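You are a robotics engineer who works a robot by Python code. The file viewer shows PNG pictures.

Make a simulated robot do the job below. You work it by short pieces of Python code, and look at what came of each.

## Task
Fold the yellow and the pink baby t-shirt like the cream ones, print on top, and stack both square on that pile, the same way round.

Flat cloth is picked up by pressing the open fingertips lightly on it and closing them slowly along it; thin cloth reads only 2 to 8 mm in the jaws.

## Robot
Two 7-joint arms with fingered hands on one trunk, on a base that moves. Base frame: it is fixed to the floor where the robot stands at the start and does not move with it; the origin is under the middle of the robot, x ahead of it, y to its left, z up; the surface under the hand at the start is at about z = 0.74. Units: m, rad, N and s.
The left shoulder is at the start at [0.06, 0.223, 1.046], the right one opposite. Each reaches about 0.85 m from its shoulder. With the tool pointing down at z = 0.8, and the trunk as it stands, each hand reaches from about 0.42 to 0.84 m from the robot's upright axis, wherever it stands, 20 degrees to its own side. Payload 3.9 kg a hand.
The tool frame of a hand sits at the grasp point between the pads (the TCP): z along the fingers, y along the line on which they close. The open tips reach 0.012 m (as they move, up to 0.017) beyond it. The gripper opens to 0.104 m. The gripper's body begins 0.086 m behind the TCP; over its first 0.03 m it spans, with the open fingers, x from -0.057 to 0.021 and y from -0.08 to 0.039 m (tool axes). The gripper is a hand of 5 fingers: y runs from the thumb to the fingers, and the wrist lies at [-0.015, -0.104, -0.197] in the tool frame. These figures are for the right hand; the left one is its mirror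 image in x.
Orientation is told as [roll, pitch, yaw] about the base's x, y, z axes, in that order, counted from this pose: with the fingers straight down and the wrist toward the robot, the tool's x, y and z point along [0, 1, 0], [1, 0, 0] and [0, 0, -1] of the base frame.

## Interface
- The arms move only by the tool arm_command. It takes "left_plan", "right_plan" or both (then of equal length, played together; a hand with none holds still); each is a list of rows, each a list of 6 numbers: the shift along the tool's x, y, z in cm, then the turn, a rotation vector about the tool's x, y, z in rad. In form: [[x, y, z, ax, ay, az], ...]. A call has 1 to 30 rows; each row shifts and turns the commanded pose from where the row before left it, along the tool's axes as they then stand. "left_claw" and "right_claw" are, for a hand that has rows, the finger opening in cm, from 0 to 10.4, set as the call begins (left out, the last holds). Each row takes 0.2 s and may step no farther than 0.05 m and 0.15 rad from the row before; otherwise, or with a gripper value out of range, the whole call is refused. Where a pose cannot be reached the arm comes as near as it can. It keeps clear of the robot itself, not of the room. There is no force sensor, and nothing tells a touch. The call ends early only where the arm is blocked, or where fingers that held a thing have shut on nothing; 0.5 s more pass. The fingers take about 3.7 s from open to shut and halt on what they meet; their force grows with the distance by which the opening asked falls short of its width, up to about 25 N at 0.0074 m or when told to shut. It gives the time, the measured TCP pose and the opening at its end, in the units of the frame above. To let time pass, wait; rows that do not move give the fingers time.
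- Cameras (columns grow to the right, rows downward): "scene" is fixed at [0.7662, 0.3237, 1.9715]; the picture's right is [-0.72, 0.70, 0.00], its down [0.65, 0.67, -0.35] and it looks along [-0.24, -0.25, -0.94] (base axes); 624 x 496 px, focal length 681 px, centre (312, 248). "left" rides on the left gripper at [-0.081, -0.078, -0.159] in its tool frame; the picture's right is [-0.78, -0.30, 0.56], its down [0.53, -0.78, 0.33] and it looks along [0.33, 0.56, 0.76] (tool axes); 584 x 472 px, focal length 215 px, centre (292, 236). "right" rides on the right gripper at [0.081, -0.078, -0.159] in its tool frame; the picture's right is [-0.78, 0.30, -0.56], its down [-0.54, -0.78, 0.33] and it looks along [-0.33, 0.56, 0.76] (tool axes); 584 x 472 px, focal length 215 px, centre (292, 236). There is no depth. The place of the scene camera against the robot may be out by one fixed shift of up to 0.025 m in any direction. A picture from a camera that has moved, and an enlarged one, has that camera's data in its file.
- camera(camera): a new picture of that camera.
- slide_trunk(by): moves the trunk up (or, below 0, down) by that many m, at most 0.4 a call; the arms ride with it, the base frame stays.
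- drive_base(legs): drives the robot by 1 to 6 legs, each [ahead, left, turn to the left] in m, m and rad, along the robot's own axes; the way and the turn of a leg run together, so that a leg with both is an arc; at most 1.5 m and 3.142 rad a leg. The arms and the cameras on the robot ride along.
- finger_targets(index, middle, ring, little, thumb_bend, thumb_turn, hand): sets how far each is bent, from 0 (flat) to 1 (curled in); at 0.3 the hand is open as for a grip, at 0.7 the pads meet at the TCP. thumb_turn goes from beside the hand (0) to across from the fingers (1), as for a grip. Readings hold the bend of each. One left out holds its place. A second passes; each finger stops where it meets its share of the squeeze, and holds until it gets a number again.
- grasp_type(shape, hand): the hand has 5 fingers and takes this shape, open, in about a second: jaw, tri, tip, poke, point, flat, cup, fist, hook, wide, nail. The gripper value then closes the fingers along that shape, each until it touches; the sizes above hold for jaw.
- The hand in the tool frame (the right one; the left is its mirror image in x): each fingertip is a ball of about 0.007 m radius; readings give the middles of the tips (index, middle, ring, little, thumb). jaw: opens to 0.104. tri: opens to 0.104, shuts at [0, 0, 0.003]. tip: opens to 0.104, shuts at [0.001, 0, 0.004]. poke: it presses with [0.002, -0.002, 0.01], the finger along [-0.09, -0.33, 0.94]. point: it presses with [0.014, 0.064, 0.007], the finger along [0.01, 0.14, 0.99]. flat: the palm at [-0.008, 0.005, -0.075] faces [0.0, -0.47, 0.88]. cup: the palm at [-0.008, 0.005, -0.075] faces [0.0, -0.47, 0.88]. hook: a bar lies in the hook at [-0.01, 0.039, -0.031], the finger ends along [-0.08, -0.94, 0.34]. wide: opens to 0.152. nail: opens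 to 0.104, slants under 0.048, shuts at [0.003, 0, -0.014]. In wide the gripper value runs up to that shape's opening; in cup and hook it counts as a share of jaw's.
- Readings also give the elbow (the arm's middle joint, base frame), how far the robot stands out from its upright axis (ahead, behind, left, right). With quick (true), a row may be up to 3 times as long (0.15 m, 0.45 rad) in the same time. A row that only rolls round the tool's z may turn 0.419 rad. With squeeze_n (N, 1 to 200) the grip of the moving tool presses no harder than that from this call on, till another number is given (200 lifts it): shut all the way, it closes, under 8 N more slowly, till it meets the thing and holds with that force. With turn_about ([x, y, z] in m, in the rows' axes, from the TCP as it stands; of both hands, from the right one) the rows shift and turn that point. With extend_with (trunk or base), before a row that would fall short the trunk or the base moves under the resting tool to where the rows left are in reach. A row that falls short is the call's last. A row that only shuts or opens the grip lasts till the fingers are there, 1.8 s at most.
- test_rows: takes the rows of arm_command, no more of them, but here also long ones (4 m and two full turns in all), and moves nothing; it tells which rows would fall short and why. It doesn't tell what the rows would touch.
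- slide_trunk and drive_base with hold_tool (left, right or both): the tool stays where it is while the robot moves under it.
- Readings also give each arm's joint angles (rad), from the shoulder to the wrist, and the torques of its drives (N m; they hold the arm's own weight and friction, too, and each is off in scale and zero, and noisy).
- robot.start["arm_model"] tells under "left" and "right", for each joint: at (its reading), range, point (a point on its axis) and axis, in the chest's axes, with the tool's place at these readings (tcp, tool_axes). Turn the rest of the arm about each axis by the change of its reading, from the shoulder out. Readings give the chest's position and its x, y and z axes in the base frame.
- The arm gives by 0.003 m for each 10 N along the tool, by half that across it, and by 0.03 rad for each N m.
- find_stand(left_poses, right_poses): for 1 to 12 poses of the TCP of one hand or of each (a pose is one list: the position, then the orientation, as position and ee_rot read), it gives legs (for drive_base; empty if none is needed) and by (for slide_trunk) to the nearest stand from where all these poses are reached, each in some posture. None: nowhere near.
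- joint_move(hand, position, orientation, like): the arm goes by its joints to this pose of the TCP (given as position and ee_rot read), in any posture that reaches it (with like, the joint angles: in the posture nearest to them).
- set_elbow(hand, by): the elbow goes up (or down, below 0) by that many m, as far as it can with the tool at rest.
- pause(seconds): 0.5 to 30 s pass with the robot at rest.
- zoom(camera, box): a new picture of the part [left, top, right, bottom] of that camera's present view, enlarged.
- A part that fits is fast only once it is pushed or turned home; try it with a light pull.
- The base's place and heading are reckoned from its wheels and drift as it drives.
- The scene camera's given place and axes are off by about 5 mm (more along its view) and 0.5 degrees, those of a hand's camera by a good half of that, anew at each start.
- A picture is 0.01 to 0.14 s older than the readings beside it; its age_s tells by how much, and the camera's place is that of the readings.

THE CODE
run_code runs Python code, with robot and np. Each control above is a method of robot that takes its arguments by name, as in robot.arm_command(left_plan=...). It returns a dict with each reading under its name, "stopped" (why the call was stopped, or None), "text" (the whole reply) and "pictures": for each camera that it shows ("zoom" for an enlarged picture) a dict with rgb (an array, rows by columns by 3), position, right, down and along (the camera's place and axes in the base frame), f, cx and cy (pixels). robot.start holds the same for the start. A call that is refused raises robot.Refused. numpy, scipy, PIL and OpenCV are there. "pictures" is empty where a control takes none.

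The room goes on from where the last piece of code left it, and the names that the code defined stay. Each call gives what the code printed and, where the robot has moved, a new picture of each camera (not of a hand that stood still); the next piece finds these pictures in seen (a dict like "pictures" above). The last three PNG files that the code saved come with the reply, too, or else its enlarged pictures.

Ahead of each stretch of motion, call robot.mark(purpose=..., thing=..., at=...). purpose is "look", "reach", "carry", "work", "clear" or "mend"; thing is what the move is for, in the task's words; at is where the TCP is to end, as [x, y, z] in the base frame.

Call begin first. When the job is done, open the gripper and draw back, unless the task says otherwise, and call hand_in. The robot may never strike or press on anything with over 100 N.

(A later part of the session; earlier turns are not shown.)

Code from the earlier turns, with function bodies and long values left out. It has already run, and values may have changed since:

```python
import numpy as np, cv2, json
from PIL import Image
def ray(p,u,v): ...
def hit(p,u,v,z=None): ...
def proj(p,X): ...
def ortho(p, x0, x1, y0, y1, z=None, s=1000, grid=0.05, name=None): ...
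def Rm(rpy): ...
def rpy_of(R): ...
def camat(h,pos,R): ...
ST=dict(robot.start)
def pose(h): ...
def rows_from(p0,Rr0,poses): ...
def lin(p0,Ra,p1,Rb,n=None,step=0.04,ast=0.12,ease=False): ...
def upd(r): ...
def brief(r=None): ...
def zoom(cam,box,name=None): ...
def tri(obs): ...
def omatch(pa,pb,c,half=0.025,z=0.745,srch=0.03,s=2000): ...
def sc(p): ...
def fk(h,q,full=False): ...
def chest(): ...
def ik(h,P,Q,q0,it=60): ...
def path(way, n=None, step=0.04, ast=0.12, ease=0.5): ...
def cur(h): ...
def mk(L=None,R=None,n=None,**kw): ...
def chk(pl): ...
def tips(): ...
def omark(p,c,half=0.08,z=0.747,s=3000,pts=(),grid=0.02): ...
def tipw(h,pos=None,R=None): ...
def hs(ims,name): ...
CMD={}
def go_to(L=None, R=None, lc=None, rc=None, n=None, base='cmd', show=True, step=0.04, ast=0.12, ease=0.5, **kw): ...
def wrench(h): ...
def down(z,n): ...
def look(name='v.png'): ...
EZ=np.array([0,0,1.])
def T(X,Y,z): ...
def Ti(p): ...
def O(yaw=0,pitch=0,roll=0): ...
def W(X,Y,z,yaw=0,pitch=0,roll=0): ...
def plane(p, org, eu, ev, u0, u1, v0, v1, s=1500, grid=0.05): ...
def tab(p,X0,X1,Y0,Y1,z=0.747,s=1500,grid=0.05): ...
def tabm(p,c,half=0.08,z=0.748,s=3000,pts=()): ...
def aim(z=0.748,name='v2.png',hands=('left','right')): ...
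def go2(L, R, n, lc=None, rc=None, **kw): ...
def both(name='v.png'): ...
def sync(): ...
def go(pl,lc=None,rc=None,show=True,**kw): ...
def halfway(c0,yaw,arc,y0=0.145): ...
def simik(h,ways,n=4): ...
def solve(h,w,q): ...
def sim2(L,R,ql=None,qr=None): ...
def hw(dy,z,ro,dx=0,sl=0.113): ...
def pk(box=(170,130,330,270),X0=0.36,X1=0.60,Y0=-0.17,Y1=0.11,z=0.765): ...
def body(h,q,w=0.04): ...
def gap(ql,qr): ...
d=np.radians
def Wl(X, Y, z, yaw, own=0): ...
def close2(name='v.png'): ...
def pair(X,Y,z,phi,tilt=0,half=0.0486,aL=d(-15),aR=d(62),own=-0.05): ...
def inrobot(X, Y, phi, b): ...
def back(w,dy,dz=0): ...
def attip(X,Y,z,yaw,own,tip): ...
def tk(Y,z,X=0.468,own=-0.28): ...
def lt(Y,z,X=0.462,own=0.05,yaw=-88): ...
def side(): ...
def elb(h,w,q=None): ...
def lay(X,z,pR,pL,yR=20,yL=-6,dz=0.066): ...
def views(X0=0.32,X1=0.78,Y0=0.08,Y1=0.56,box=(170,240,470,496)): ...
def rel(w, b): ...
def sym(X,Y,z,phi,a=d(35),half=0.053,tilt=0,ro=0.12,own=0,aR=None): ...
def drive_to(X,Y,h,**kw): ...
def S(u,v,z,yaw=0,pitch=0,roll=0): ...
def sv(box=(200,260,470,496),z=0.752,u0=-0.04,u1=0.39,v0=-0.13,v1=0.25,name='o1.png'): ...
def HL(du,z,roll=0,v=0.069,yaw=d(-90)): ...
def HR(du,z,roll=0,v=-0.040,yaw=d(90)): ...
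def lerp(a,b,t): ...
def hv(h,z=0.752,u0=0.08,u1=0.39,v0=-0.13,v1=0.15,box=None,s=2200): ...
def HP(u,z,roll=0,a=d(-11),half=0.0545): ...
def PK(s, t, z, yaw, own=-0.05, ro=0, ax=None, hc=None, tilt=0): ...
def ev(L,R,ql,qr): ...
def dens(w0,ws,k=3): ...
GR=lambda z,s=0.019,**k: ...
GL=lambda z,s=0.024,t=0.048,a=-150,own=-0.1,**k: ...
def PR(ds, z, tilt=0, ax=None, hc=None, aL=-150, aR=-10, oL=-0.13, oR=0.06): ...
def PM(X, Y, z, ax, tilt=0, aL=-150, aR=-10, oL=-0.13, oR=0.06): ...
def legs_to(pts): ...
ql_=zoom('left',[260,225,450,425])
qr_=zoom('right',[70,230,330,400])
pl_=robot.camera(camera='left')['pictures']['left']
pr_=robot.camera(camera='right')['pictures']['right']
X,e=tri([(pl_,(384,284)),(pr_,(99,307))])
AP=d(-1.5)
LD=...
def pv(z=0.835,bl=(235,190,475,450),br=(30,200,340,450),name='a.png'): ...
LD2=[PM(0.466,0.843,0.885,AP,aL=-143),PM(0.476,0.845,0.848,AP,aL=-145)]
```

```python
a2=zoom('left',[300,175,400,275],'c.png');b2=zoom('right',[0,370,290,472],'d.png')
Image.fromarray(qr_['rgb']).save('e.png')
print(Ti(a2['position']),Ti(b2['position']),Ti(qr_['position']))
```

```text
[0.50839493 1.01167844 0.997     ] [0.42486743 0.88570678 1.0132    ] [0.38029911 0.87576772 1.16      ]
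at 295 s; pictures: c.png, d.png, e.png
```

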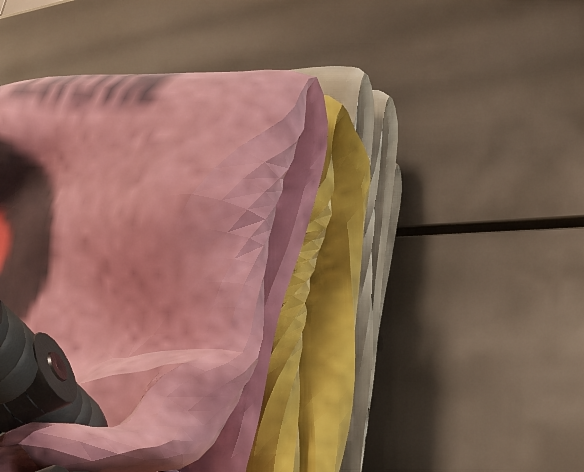

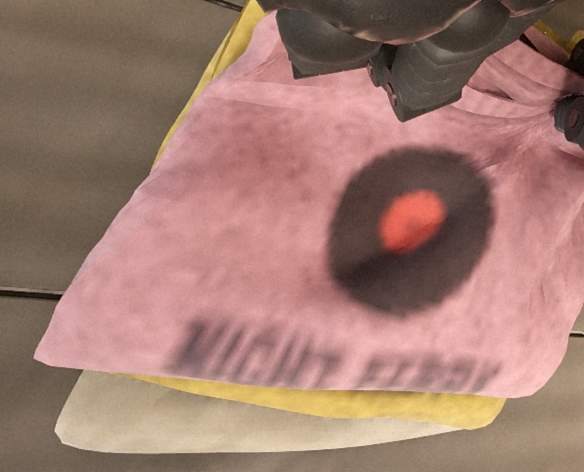

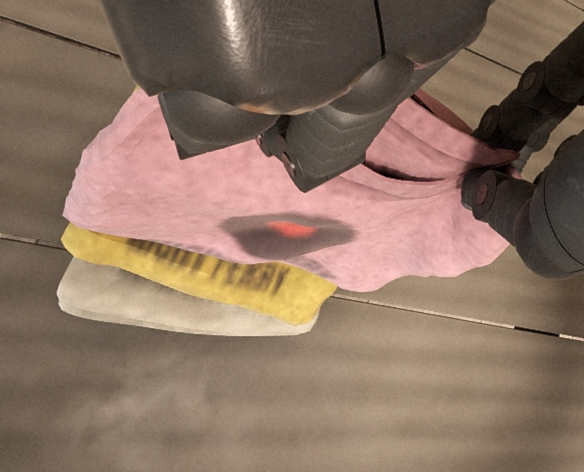

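```python
for nm,obs in dict(pink=[(a2,(314,77)),(b2,(35,358))],cream=[(a2,(360,68)),(b2,(57,437)),(qr_,(58,295))],yellowL=[(a2,(335,96)),(qr_,(63,240))],yellowR=[(b2,(490,427)),(qr_,(305,324))]).items():
    X,e=tri(obs);print(nm,Ti(X).round(3),e)
print('pink R',[Ti(hit(b2,545,393,z=z)).round(3) for z in(0.84,0.85)])
print('cream mid',Ti(hit(b2,250,450,z=0.79)).round(3),Ti(hit(qr_,200,332,z=0.79)).round(3))
print('plank',Ti(hit(b2,10,292,z=0.742)).round(3),Ti(hit(a2,450,229,z=0.742)).round(3))
```

```text
pink [0.368 0.921 0.824] [[1.8, -3.1], [4.3, -3.2]]
cream [0.34  0.914 0.788] [[-1.7, -1.4], [1.9, -7.5], [-0.9, 2.5]]
yellowL [0.368 0.921 0.814] [[-2.0, 2.1], [-1.5, 0.6]]
yellowR [0.344 0.787 0.816] [[-2.1, 1.8], [1.4, -0.9]]
pink R [array([0.363, 0.78 , 0.84 ]), array([0.366, 0.786, 0.85 ])]
cream mid [0.332 0.862 0.79 ] [0.33 0.84 0.79]
plank [0.362 0.954 0.742] [0.364 0.926 0.742]
at 295 s; pictures: none, as the robot has not moved
```

```python
robot.mark(purpose="mend",thing="folded pink t-shirt, square on the pile",at=[float(x) for x in T(0.46,0.845,0.848)])
UP=[PM(0.464,0.844,0.89,AP,aL=-143),PM(0.438,0.841,0.942,AP,aL=-141),PM(0.408,0.838,0.976,d(-1),aL=-139),PM(0.391,0.837,0.974,d(0),aL=-138),PM(0.391,0.837,0.958,d(0),aL=-138)]
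sim2([w[0] for w in UP],[w[1] for w in UP])
go2([w[0] for w in UP],[w[1] for w in UP],16)
a,b=pv(0.825,br=(30,200,340,450))
```

```text
[0.462 0.893 0.89 ] e 0.000 0.000 mg 0.40 0.50 gap 0.013 [ 1.14  0.72 -1.07  1.41  1.95 -1.6  -1.47] [ 1.23  0.12 -1.33  1.6   0.64 -1.51  1.14]
[0.436 0.89  0.942] e 0.000 0.000 mg 0.42 0.36 gap 0.015 [ 1.18  0.77 -1.03  1.58  2.   -1.59 -1.29] [ 1.29  0.15 -1.27  1.74  0.71 -1.65  1.17]
[0.405 0.887 0.976] e 0.000 0.000 mg 0.47 0.30 gap 0.016 [ 1.21  0.81 -1.    1.73  2.03 -1.54 -1.12] [ 1.39  0.21 -1.28  1.87  0.82 -1.7   1.25]
[0.388 0.886 0.974] e 0.000 0.000 mg 0.52 0.32 gap 0.017 [ 1.19  0.84 -1.    1.82  2.01 -1.48 -1.05] [ 1.42  0.24 -1.33  1.94  0.86 -1.68  1.3 ]
[0.388 0.886 0.958] e 0.000 0.000 mg 0.54 0.35 gap 0.017 [ 1.16  0.84 -1.02  1.82  1.99 -1.46 -1.08] [ 1.4   0.25 -1.36  1.94  0.83 -1.66  1.31]
t 298.7 stop None
left [0.607, 0.7469, 0.9582] [0.002, -0.134, -2.684] w 0.0 elb [0.687, 1.092, 1.071]
right [0.5879, 0.6495, 0.9585] [0.004, 0.063, -0.447] w 0.0 elb [0.29, 0.458, 1.085]
at 299 s; pictures: scene, right, left, a.png, b.png
```

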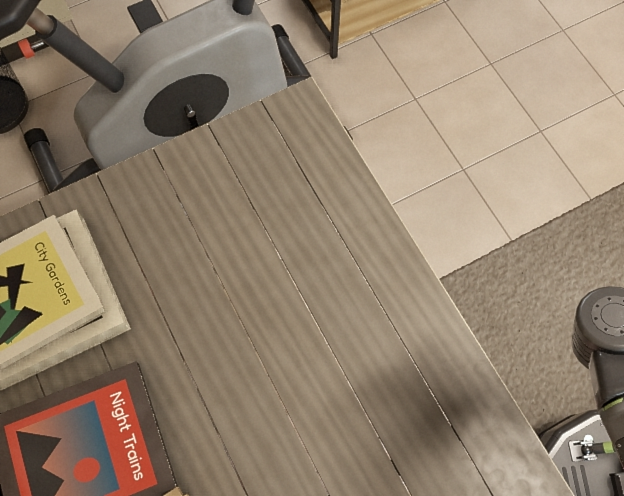

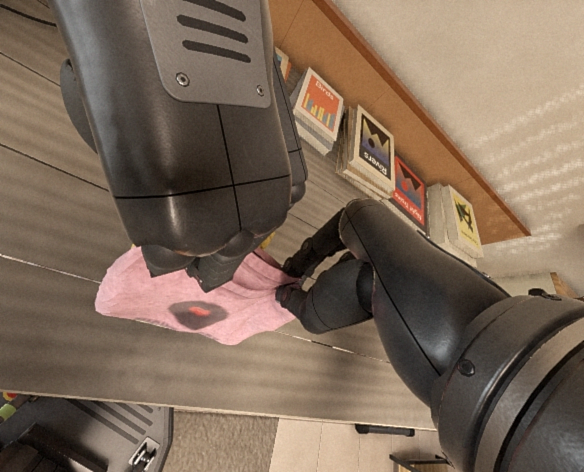

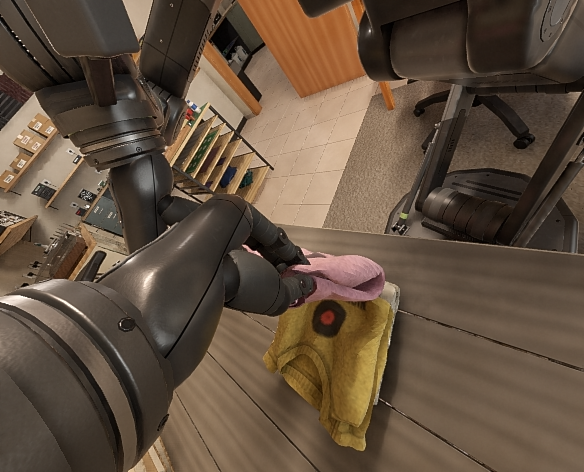

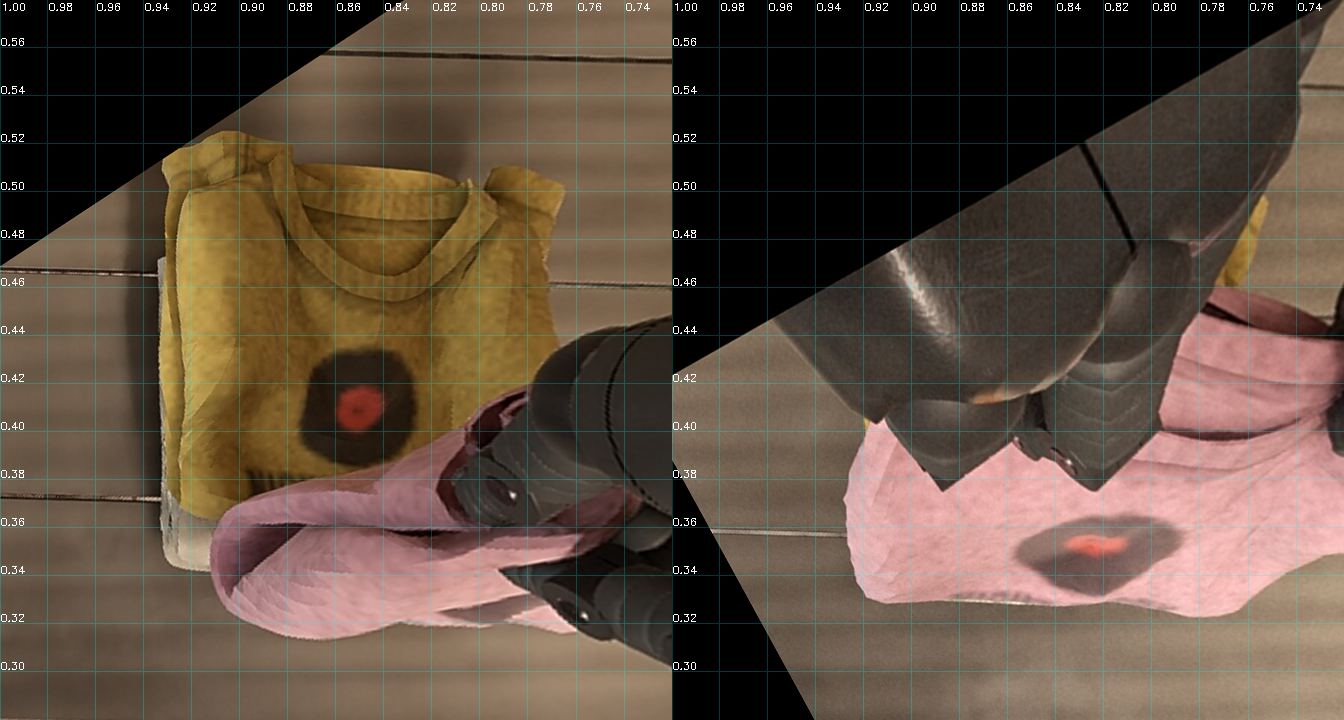

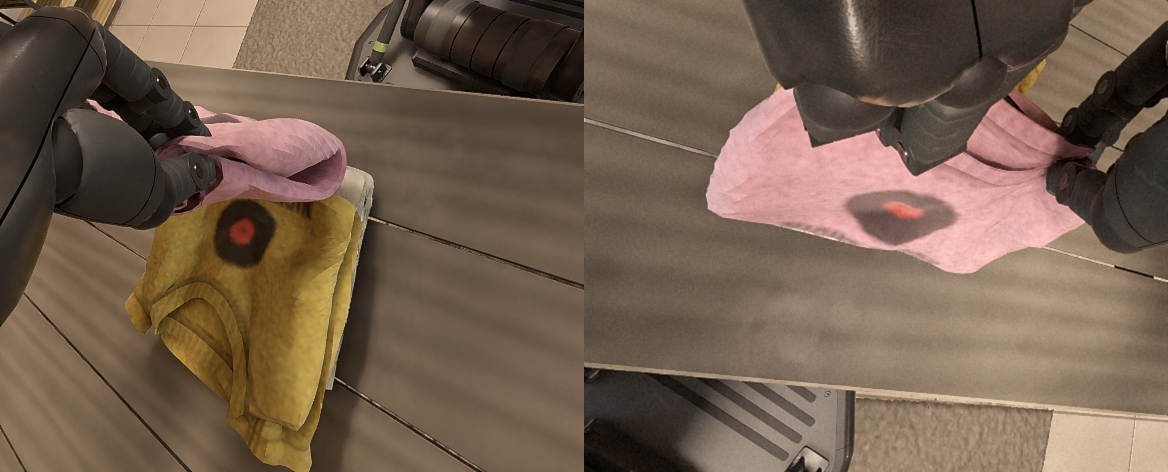

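```python
LD3=[PM(0.397,0.838,0.941,d(0),aL=-138),PM(0.418,0.841,0.914,d(-0.5),aL=-140),PM(0.444,0.843,0.882,d(-1),aL=-143),PM(0.46,0.845,0.848,d(-1),aL=-145)]
go2([w[0] for w in LD3],[w[1] for w in LD3],13)
a,b=pv(0.835,bl=(235,170,475,430),br=(0,190,340,472))
```

```text
t 301.9 stop None
left [0.6767, 0.7358, 0.8483] [0.002, -0.129, -2.815] w 0.0 elb [0.679, 1.055, 1.039]
right [0.6553, 0.6395, 0.8488] [-0.002, 0.059, -0.464] w 0.0 elb [0.305, 0.492, 1.04]
at 302 s; pictures: scene, right, left, a.png, b.png
```

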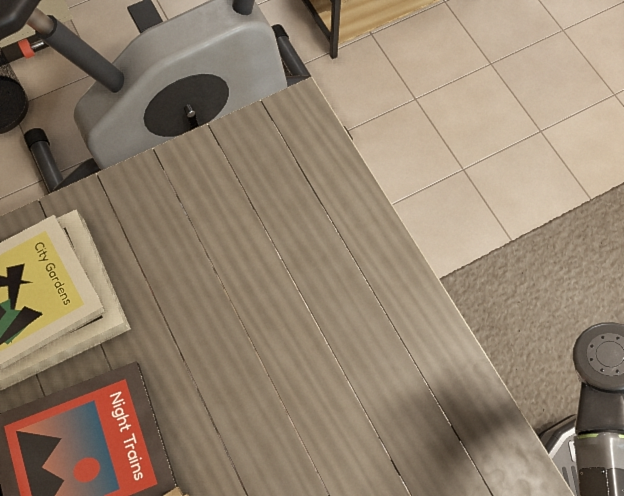

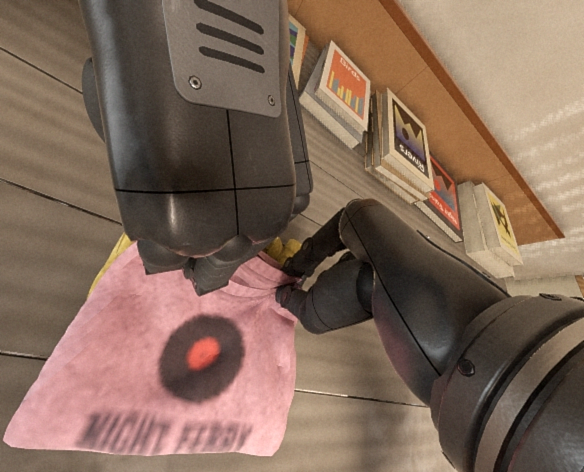

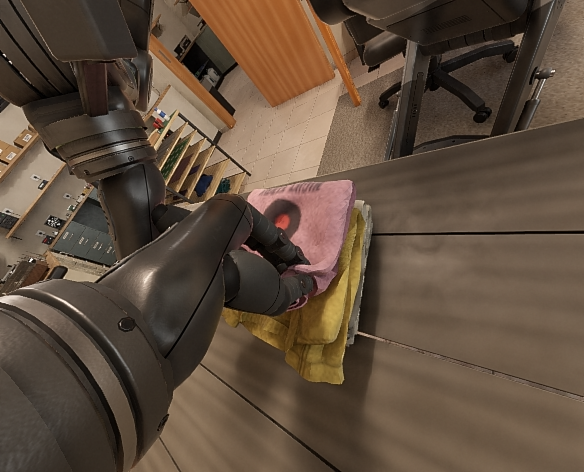

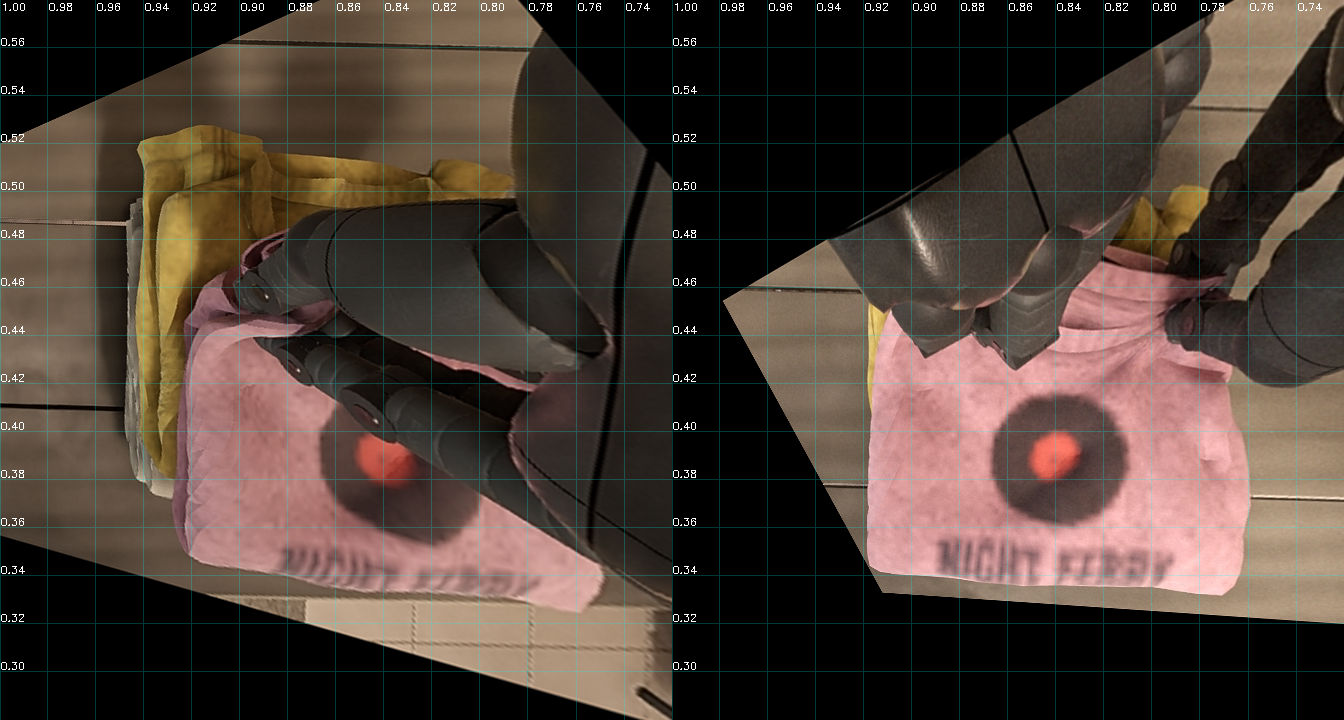

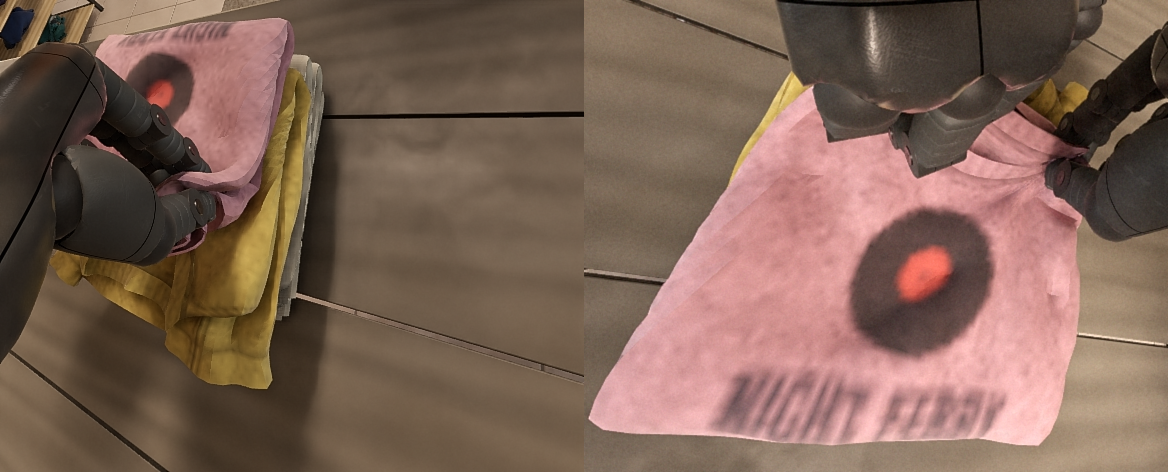

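```python
robot.mark(purpose="clear",thing="pink t-shirt on the pile",at=[float(x) for x in T(0.5,0.85,0.9)])
L1=back(CMD['left'],-0.018,-0.002);R1=back(CMD['right'],0.02,-0.002)
print(Ti(L1[0]),Ti(R1[0]))
go2([L1],[R1],7,lc=3.6,rc=4.0,ease=0)
a,b=pv(0.84,bl=(235,170,475,430),br=(0,190,340,472))
close2()
```

```text
[0.47226965 0.90361917 0.846     ] [0.48228557 0.79263012 0.846     ]
t 303.9 stop None
left [0.6939, 0.7418, 0.847] [0.002, -0.127, -2.815] w 0.0378 elb [0.679, 1.054, 1.041]
right [0.6738, 0.6306, 0.8472] [-0.002, 0.059, -0.464] w 0.0401 elb [0.312, 0.498, 1.042]
at 304 s; pictures: scene, right, left, a.png, b.png, v.png
```

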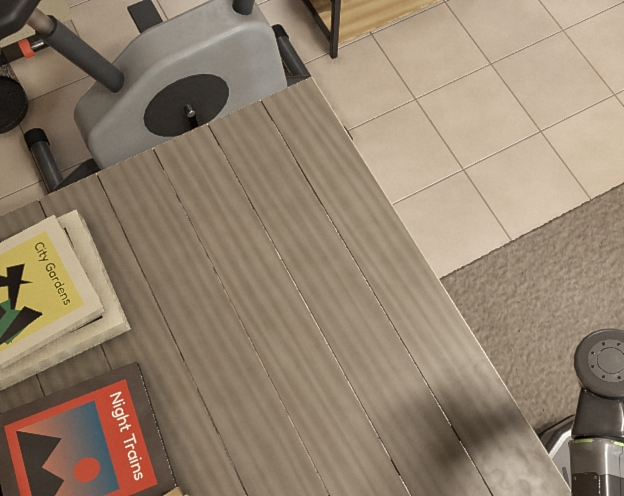

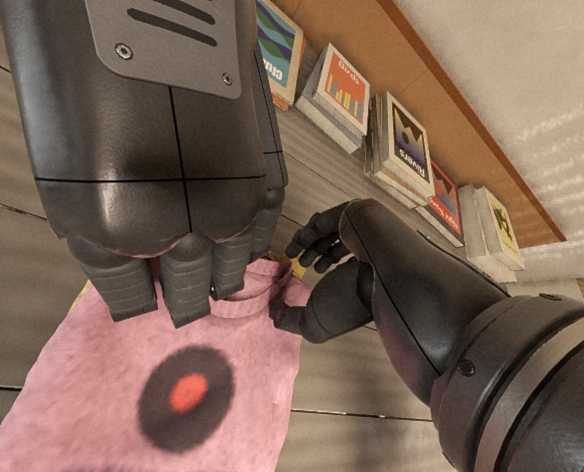

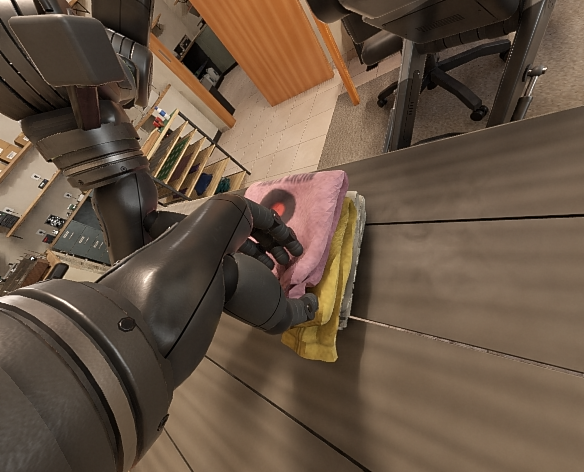

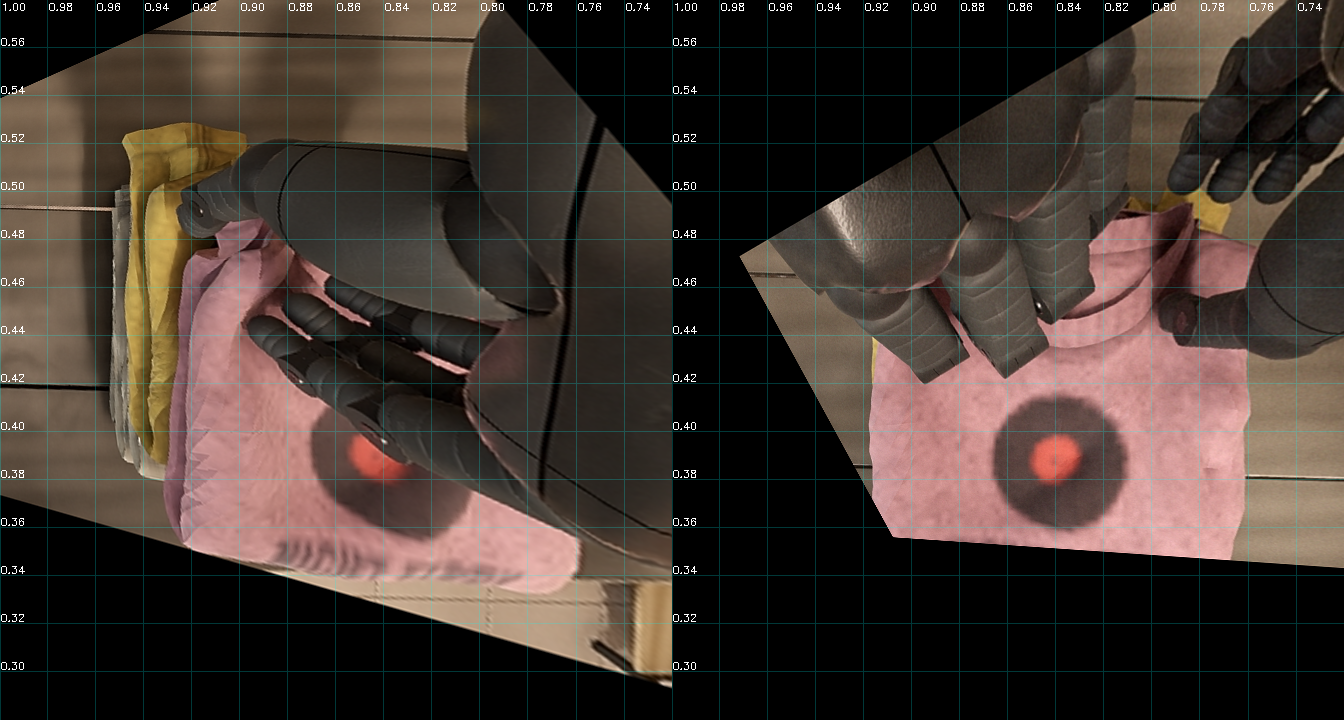

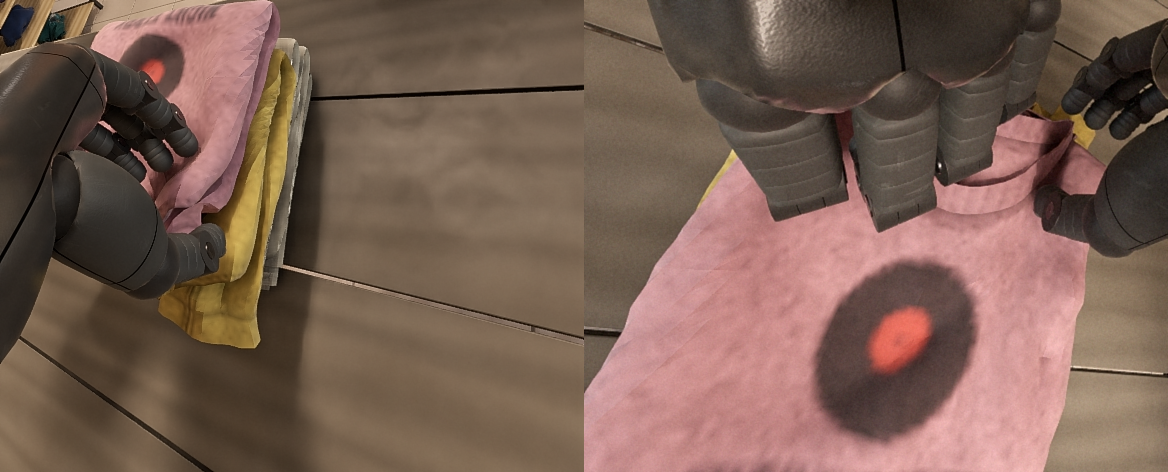

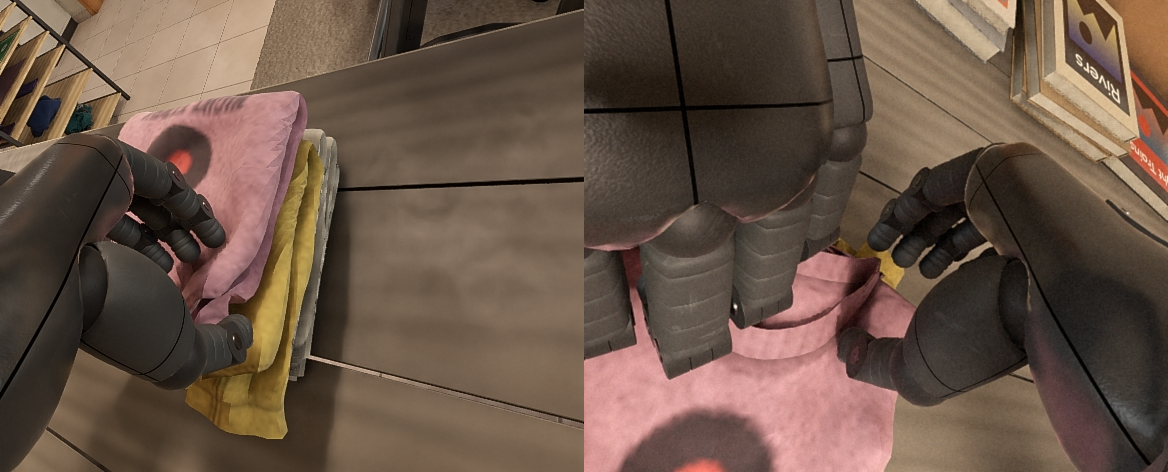

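```python
L0,R0=CMD['left'],CMD['right']
Ls=[(L0[0]+T(0.003,0.002,0)+0.04*EZ,L0[1]),Wl(0.455,0.975,0.94,d(-120),-0.05)]
Rs=[(R0[0]+T(0.003,-0.002,0)+0.04*EZ,R0[1]),Wl(0.48,0.72,0.94,d(0),0.03)]
sim2(Ls,Rs)
go2(Ls,Rs,11,lc=5,rc=5)
a,b=pv(0.845,bl=(180,100,480,400),br=(20,170,320,440))
```

```text
Traceback (most recent call last):
  File "code142", line 4, in <module>
    sim2(Ls,Rs)
    ~~~~^^^^^^^
  File "code35", line 23, in sim2
    ql,el,ml=solve('left',l,ql);qr,er,mr=solve('right',r,qr)
             ~~~~~^^^^^^^^^^^^^
  File "code35", line 8, in solve
    cp,cR=chest();return ik(h,cR.T@(w[0]-cp),cR.T@Rm(w[1]),q,it=80)
                                                  ~~^^^^^^
  File "code3", line 3, in Rm
    def Rm(rpy): return Rot.from_euler('xyz',rpy).as_matrix()@R0
                        ~~~~~~~~~~~~~~~~~~~~~~~~~~~~~~~~~~~~~^~~
ValueError: matmul: Input operand 1 has a mismatch in its core dimension 0, with gufunc signature (n?,k),(k,m?)->(n?,m?) (size 2 is different from 3)
at 304 s; pictures: none, as the robot has not moved
```

```python
R0=np.array([[0,1,0],[1,0,0],[0,0,-1.0]]).T
print(Rm([0,0,0]),np.round([Ti(p) for p in tipw('left')],3))
La,Ra=CMD['left'],CMD['right']
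Ls=[(La[0]+T(0.003,0.002,0)+0.04*EZ,La[1]),Wl(0.455,0.975,0.94,d(-120),-0.05)]
Rs=[(Ra[0]+T(0.003,-0.002,0)+0.04*EZ,Ra[1]),Wl(0.48,0.72,0.94,d(0),0.03)]
sim2([La]+Ls,[Ra]+Rs);print(ST['left_joint angles'],ST['right_joint angles'])
print(go2(Ls,Rs,11,test=True))
```

```text
[[ 0.  1.  0.]
 [ 1.  0.  0.]
 [ 0.  0. -1.]] [[0.444 0.892 0.846]
 [0.454 0.879 0.846]
 [0.463 0.864 0.85 ]
 [0.472 0.851 0.864]
 [0.49  0.915 0.841]]
[0.472 0.904 0.846] e 0.000 0.000 mg 0.40 0.50 gap 0.022 [ 1.09  0.69 -1.08  1.3   1.91 -1.6  -1.61] [ 1.22  0.1  -1.42  1.48  0.62 -1.37  1.15]
[0.475 0.906 0.886] e 0.000 0.000 mg 0.35 0.50 gap 0.026 [ 1.14  0.71 -1.06  1.34  1.95 -1.65 -1.54] [ 1.28  0.1  -1.37  1.51  0.68 -1.43  1.12]
[0.455 0.975 0.94 ] e 0.000 0.000 mg 0.62 0.67 gap 0.140 [ 1.08  1.1  -0.96  1.79  1.96 -1.39 -1.08] [ 1.35  0.32 -1.29  1.63  0.86 -1.34  0.83]
[1.082, 0.7, -1.082, 1.333, 1.911, -1.59, -1.583] [1.218, 0.119, -1.417, 1.508, 0.621, -1.377, 1.15]
left_plan 11 max step 1.42 0.084
right_plan 11 max step 1.39 0.035
every row is in reach
left fingertips at the last pose, as now bent (base frame): [[0.674, 0.802, 0.938], [0.685, 0.79, 0.938], [0.696, 0.778, 0.942], [0.706, 0.765, 0.954], [0.714, 0.833, 0.937]]
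right fingertips at the last pose, as now bent (base frame): [[0.679, 0.559, 0.936], [0.675, 0.543, 0.936], [0.672, 0.527, 0.94], [0.669, 0.511, 0.952], [0.625, 0.568, 0.938]]
None
at 304 s; pictures: scene
```

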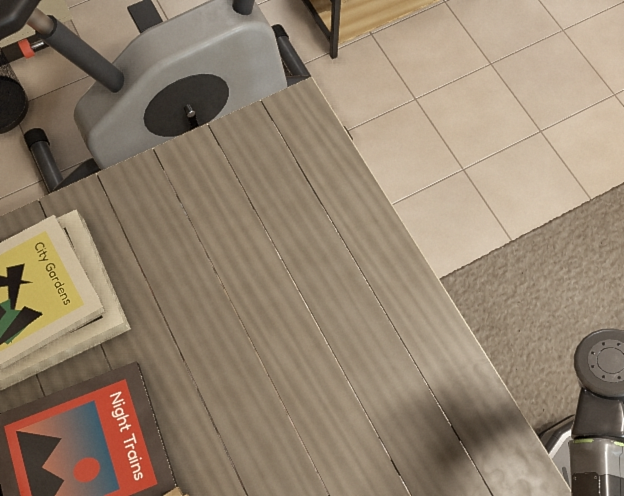

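```python
go2(Ls,Rs,11)
a,b=pv(0.845,bl=(130,100,430,400),br=(20,170,320,440))
```

```text
t 306.7 stop None
left [0.6956, 0.8149, 0.941] [0.003, -0.049, -2.367] w 0.0378 elb [0.67, 1.176, 1.093]
right [0.6515, 0.5612, 0.9408] [0.003, 0.023, -0.272] w 0.0401 elb [0.267, 0.441, 1.086]
at 307 s; pictures: scene, right, left, a.png, b.png
```

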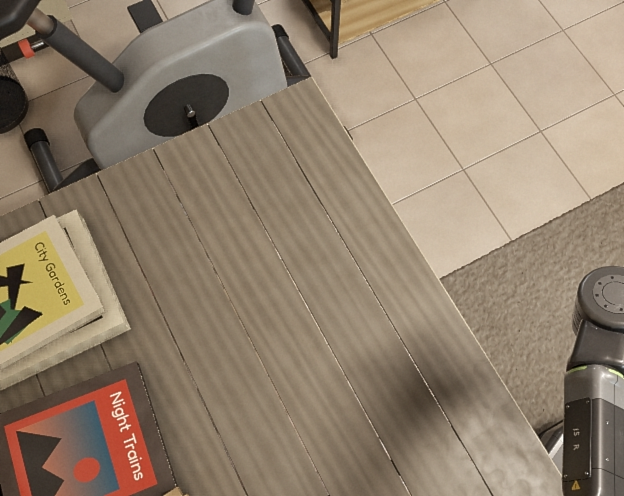

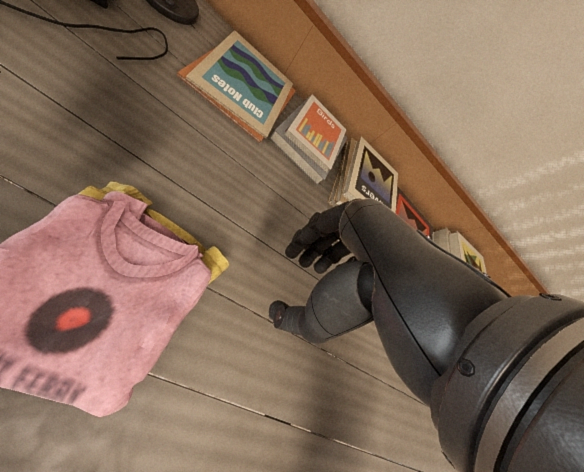

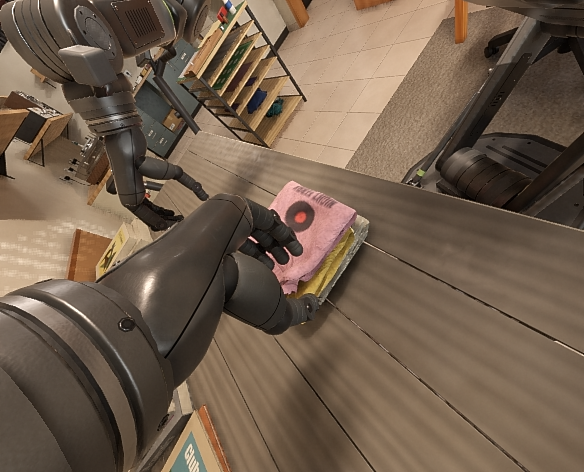

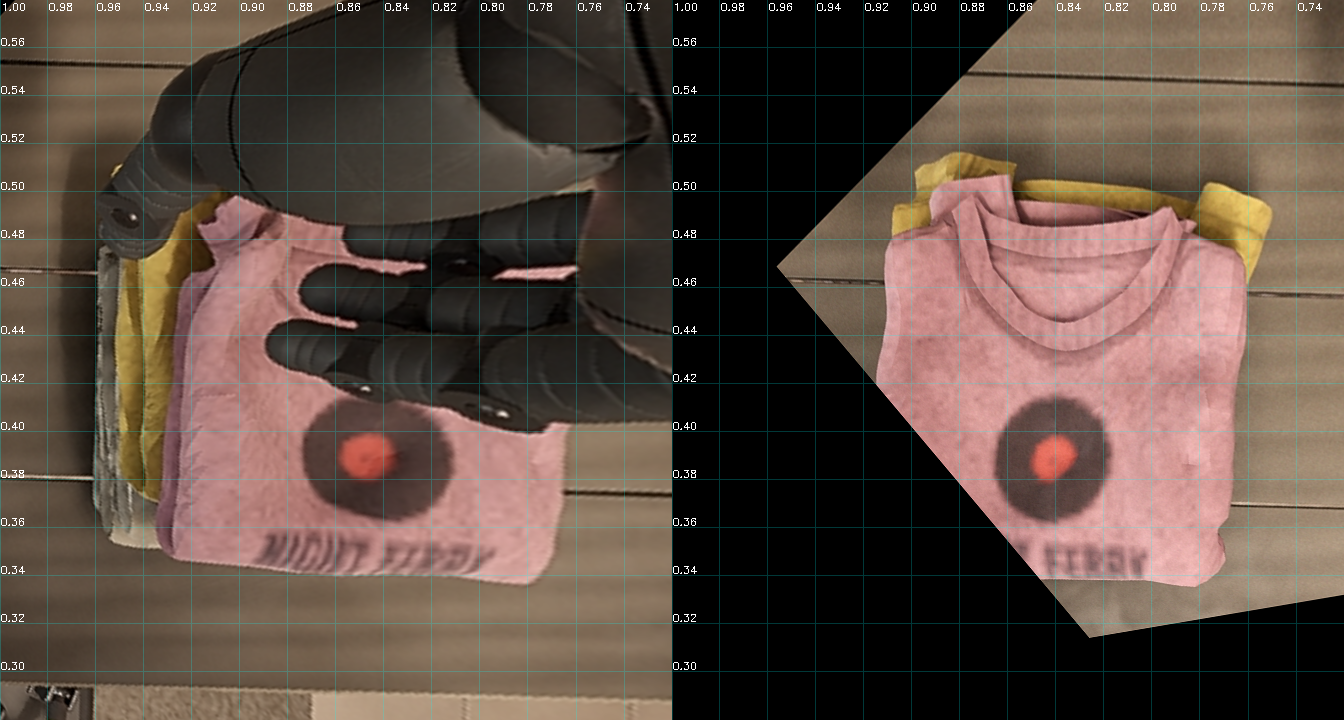

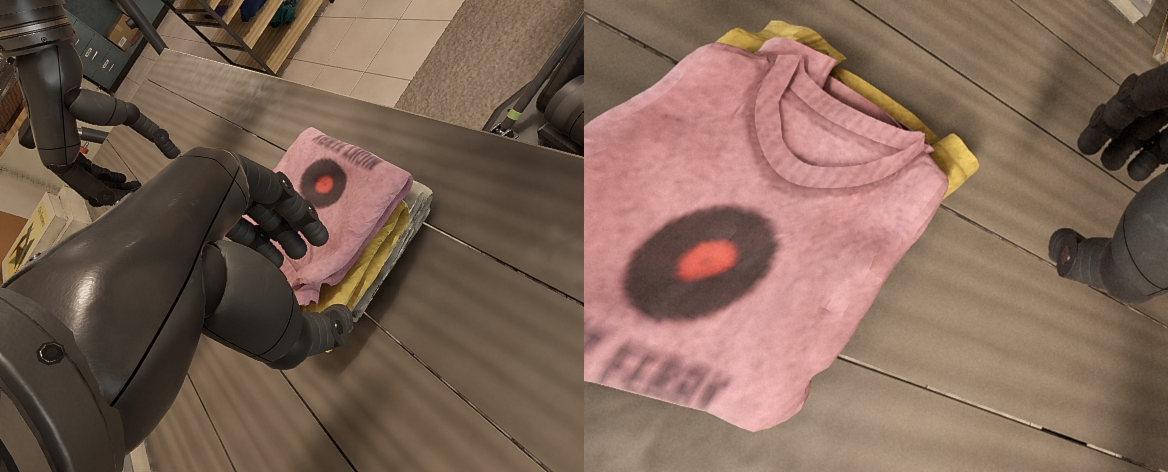

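```python
a=zoom('left',[265,170,385,320],'c.png');b=zoom('right',[0,170,250,430],'d.png')
pl_=robot.camera(camera='left')['pictures']['left'];pr_=robot.camera(camera='right')['pictures']['right']
X,e=tri([(pl_,(301,216)),(pr_,(73,319))]);print('print centre',Ti(X).round(3),e)
X,e=tri([(pl_,(291,181)),(pr_,(103,416))]);print('fold right',Ti(X).round(3),e)
```

```text
print centre [0.388 0.842 0.841] [[-0.3, 0.4], [-0.9, 0.9]]
fold right [0.338 0.781 0.848] [[0.2, -0.5], [1.0, -1.4]]
at 307 s; pictures: c.png, d.png
```

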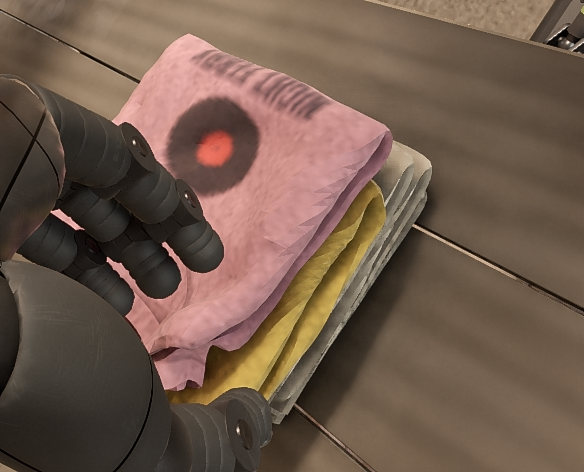

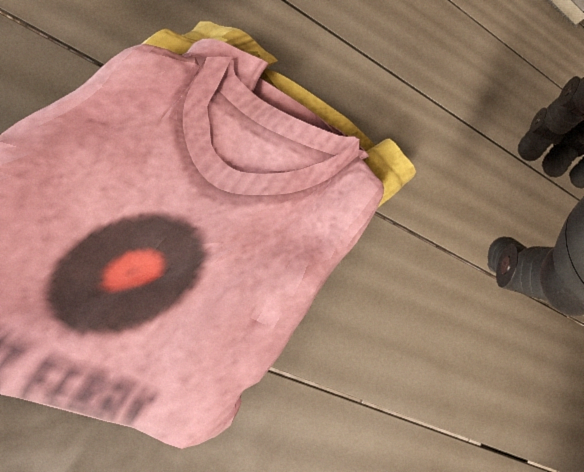

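```python
Ls=[Wl(0.41,1.08,0.95,d(-70),0)];Rs=[Wl(0.36,0.58,0.94,d(30),0)]
robot.mark(purpose="clear",thing="pile of t-shirts",at=[float(x) for x in Rs[0][0]])
sim2(Ls,Rs)
go2(Ls,Rs,11,lc=10.4,rc=10.4)
```

```text
[0.41 1.08 0.95] e 0.000 0.000 mg 0.22 0.64 gap 0.326 [ 0.86  1.78 -0.96  2.3   1.78 -0.74 -0.35] [ 1.26  0.92 -1.19  1.87  1.41 -1.06 -0.05]
t 309.2 stop None
left [0.68, 0.9275, 0.9512] [0.002, 0.002, -1.496] w 0.0954 elb [0.56, 1.318, 1.207]
right [0.4978, 0.4588, 0.9405] [0.0, 0.002, 0.248] w 0.0975 elb [0.084, 0.386, 1.095]
at 309 s; pictures: scene, right, left
```

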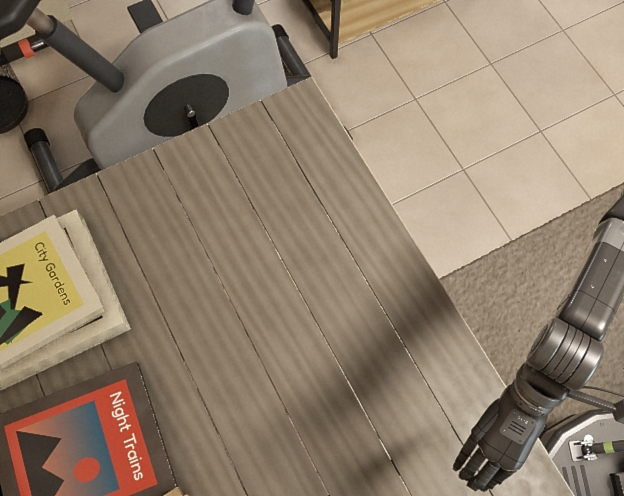

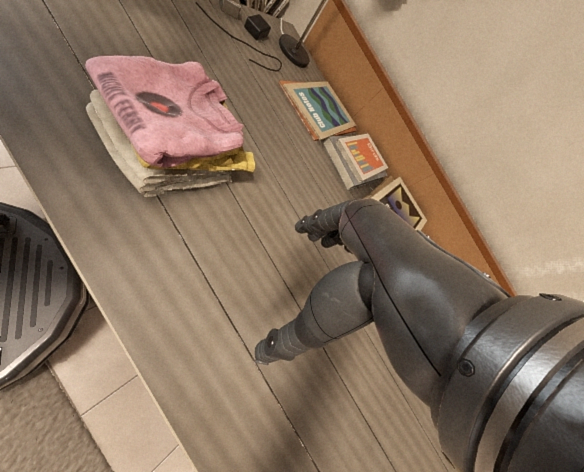

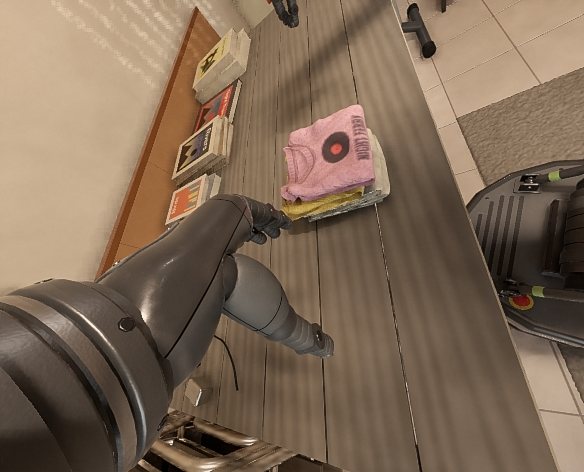

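```python
a=zoom('left',[265,95,405,235],'c.png');b=zoom('right',[70,45,270,210],'d.png')
hs([tab(a,0.28,0.58,0.72,1.0,z=0.845,s=2000,grid=0.02),tab(b,0.28,0.58,0.72,1.0,z=0.845,s=2000,grid=0.02)],'a.png')
```

```text
at 312 s; pictures: c.png, d.png, a.png
```

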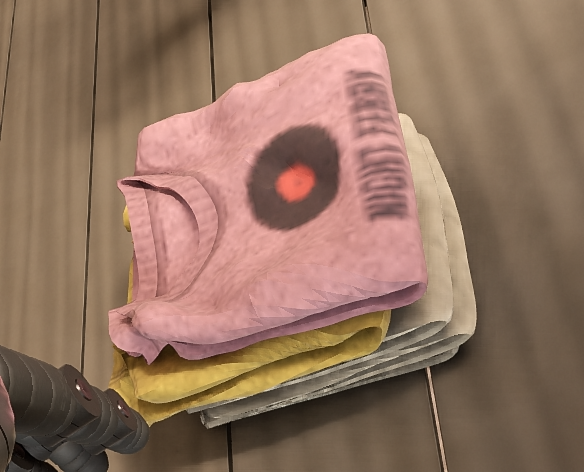

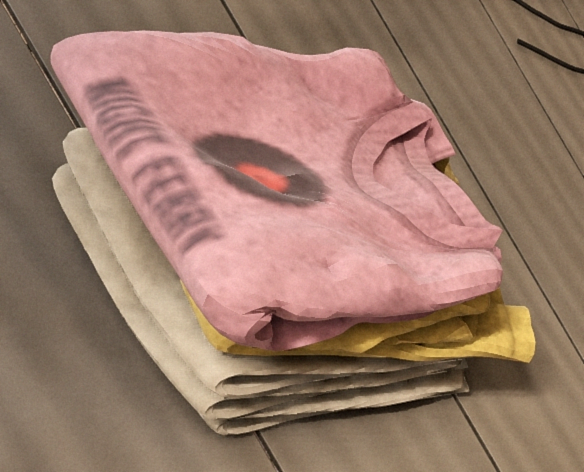

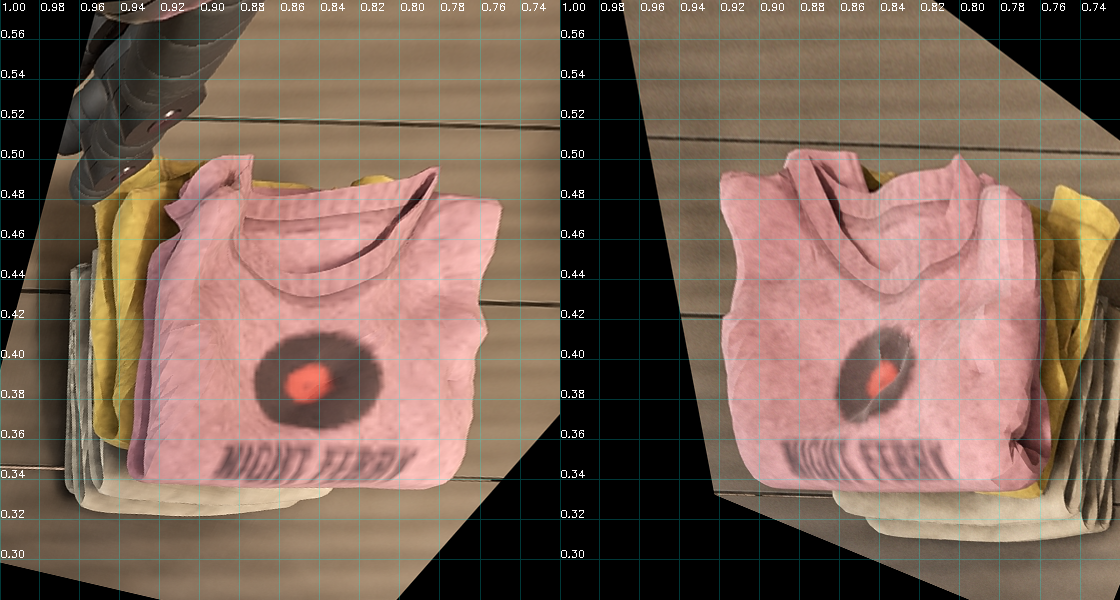

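Request:
hand_in()

```text
Handed in.
```

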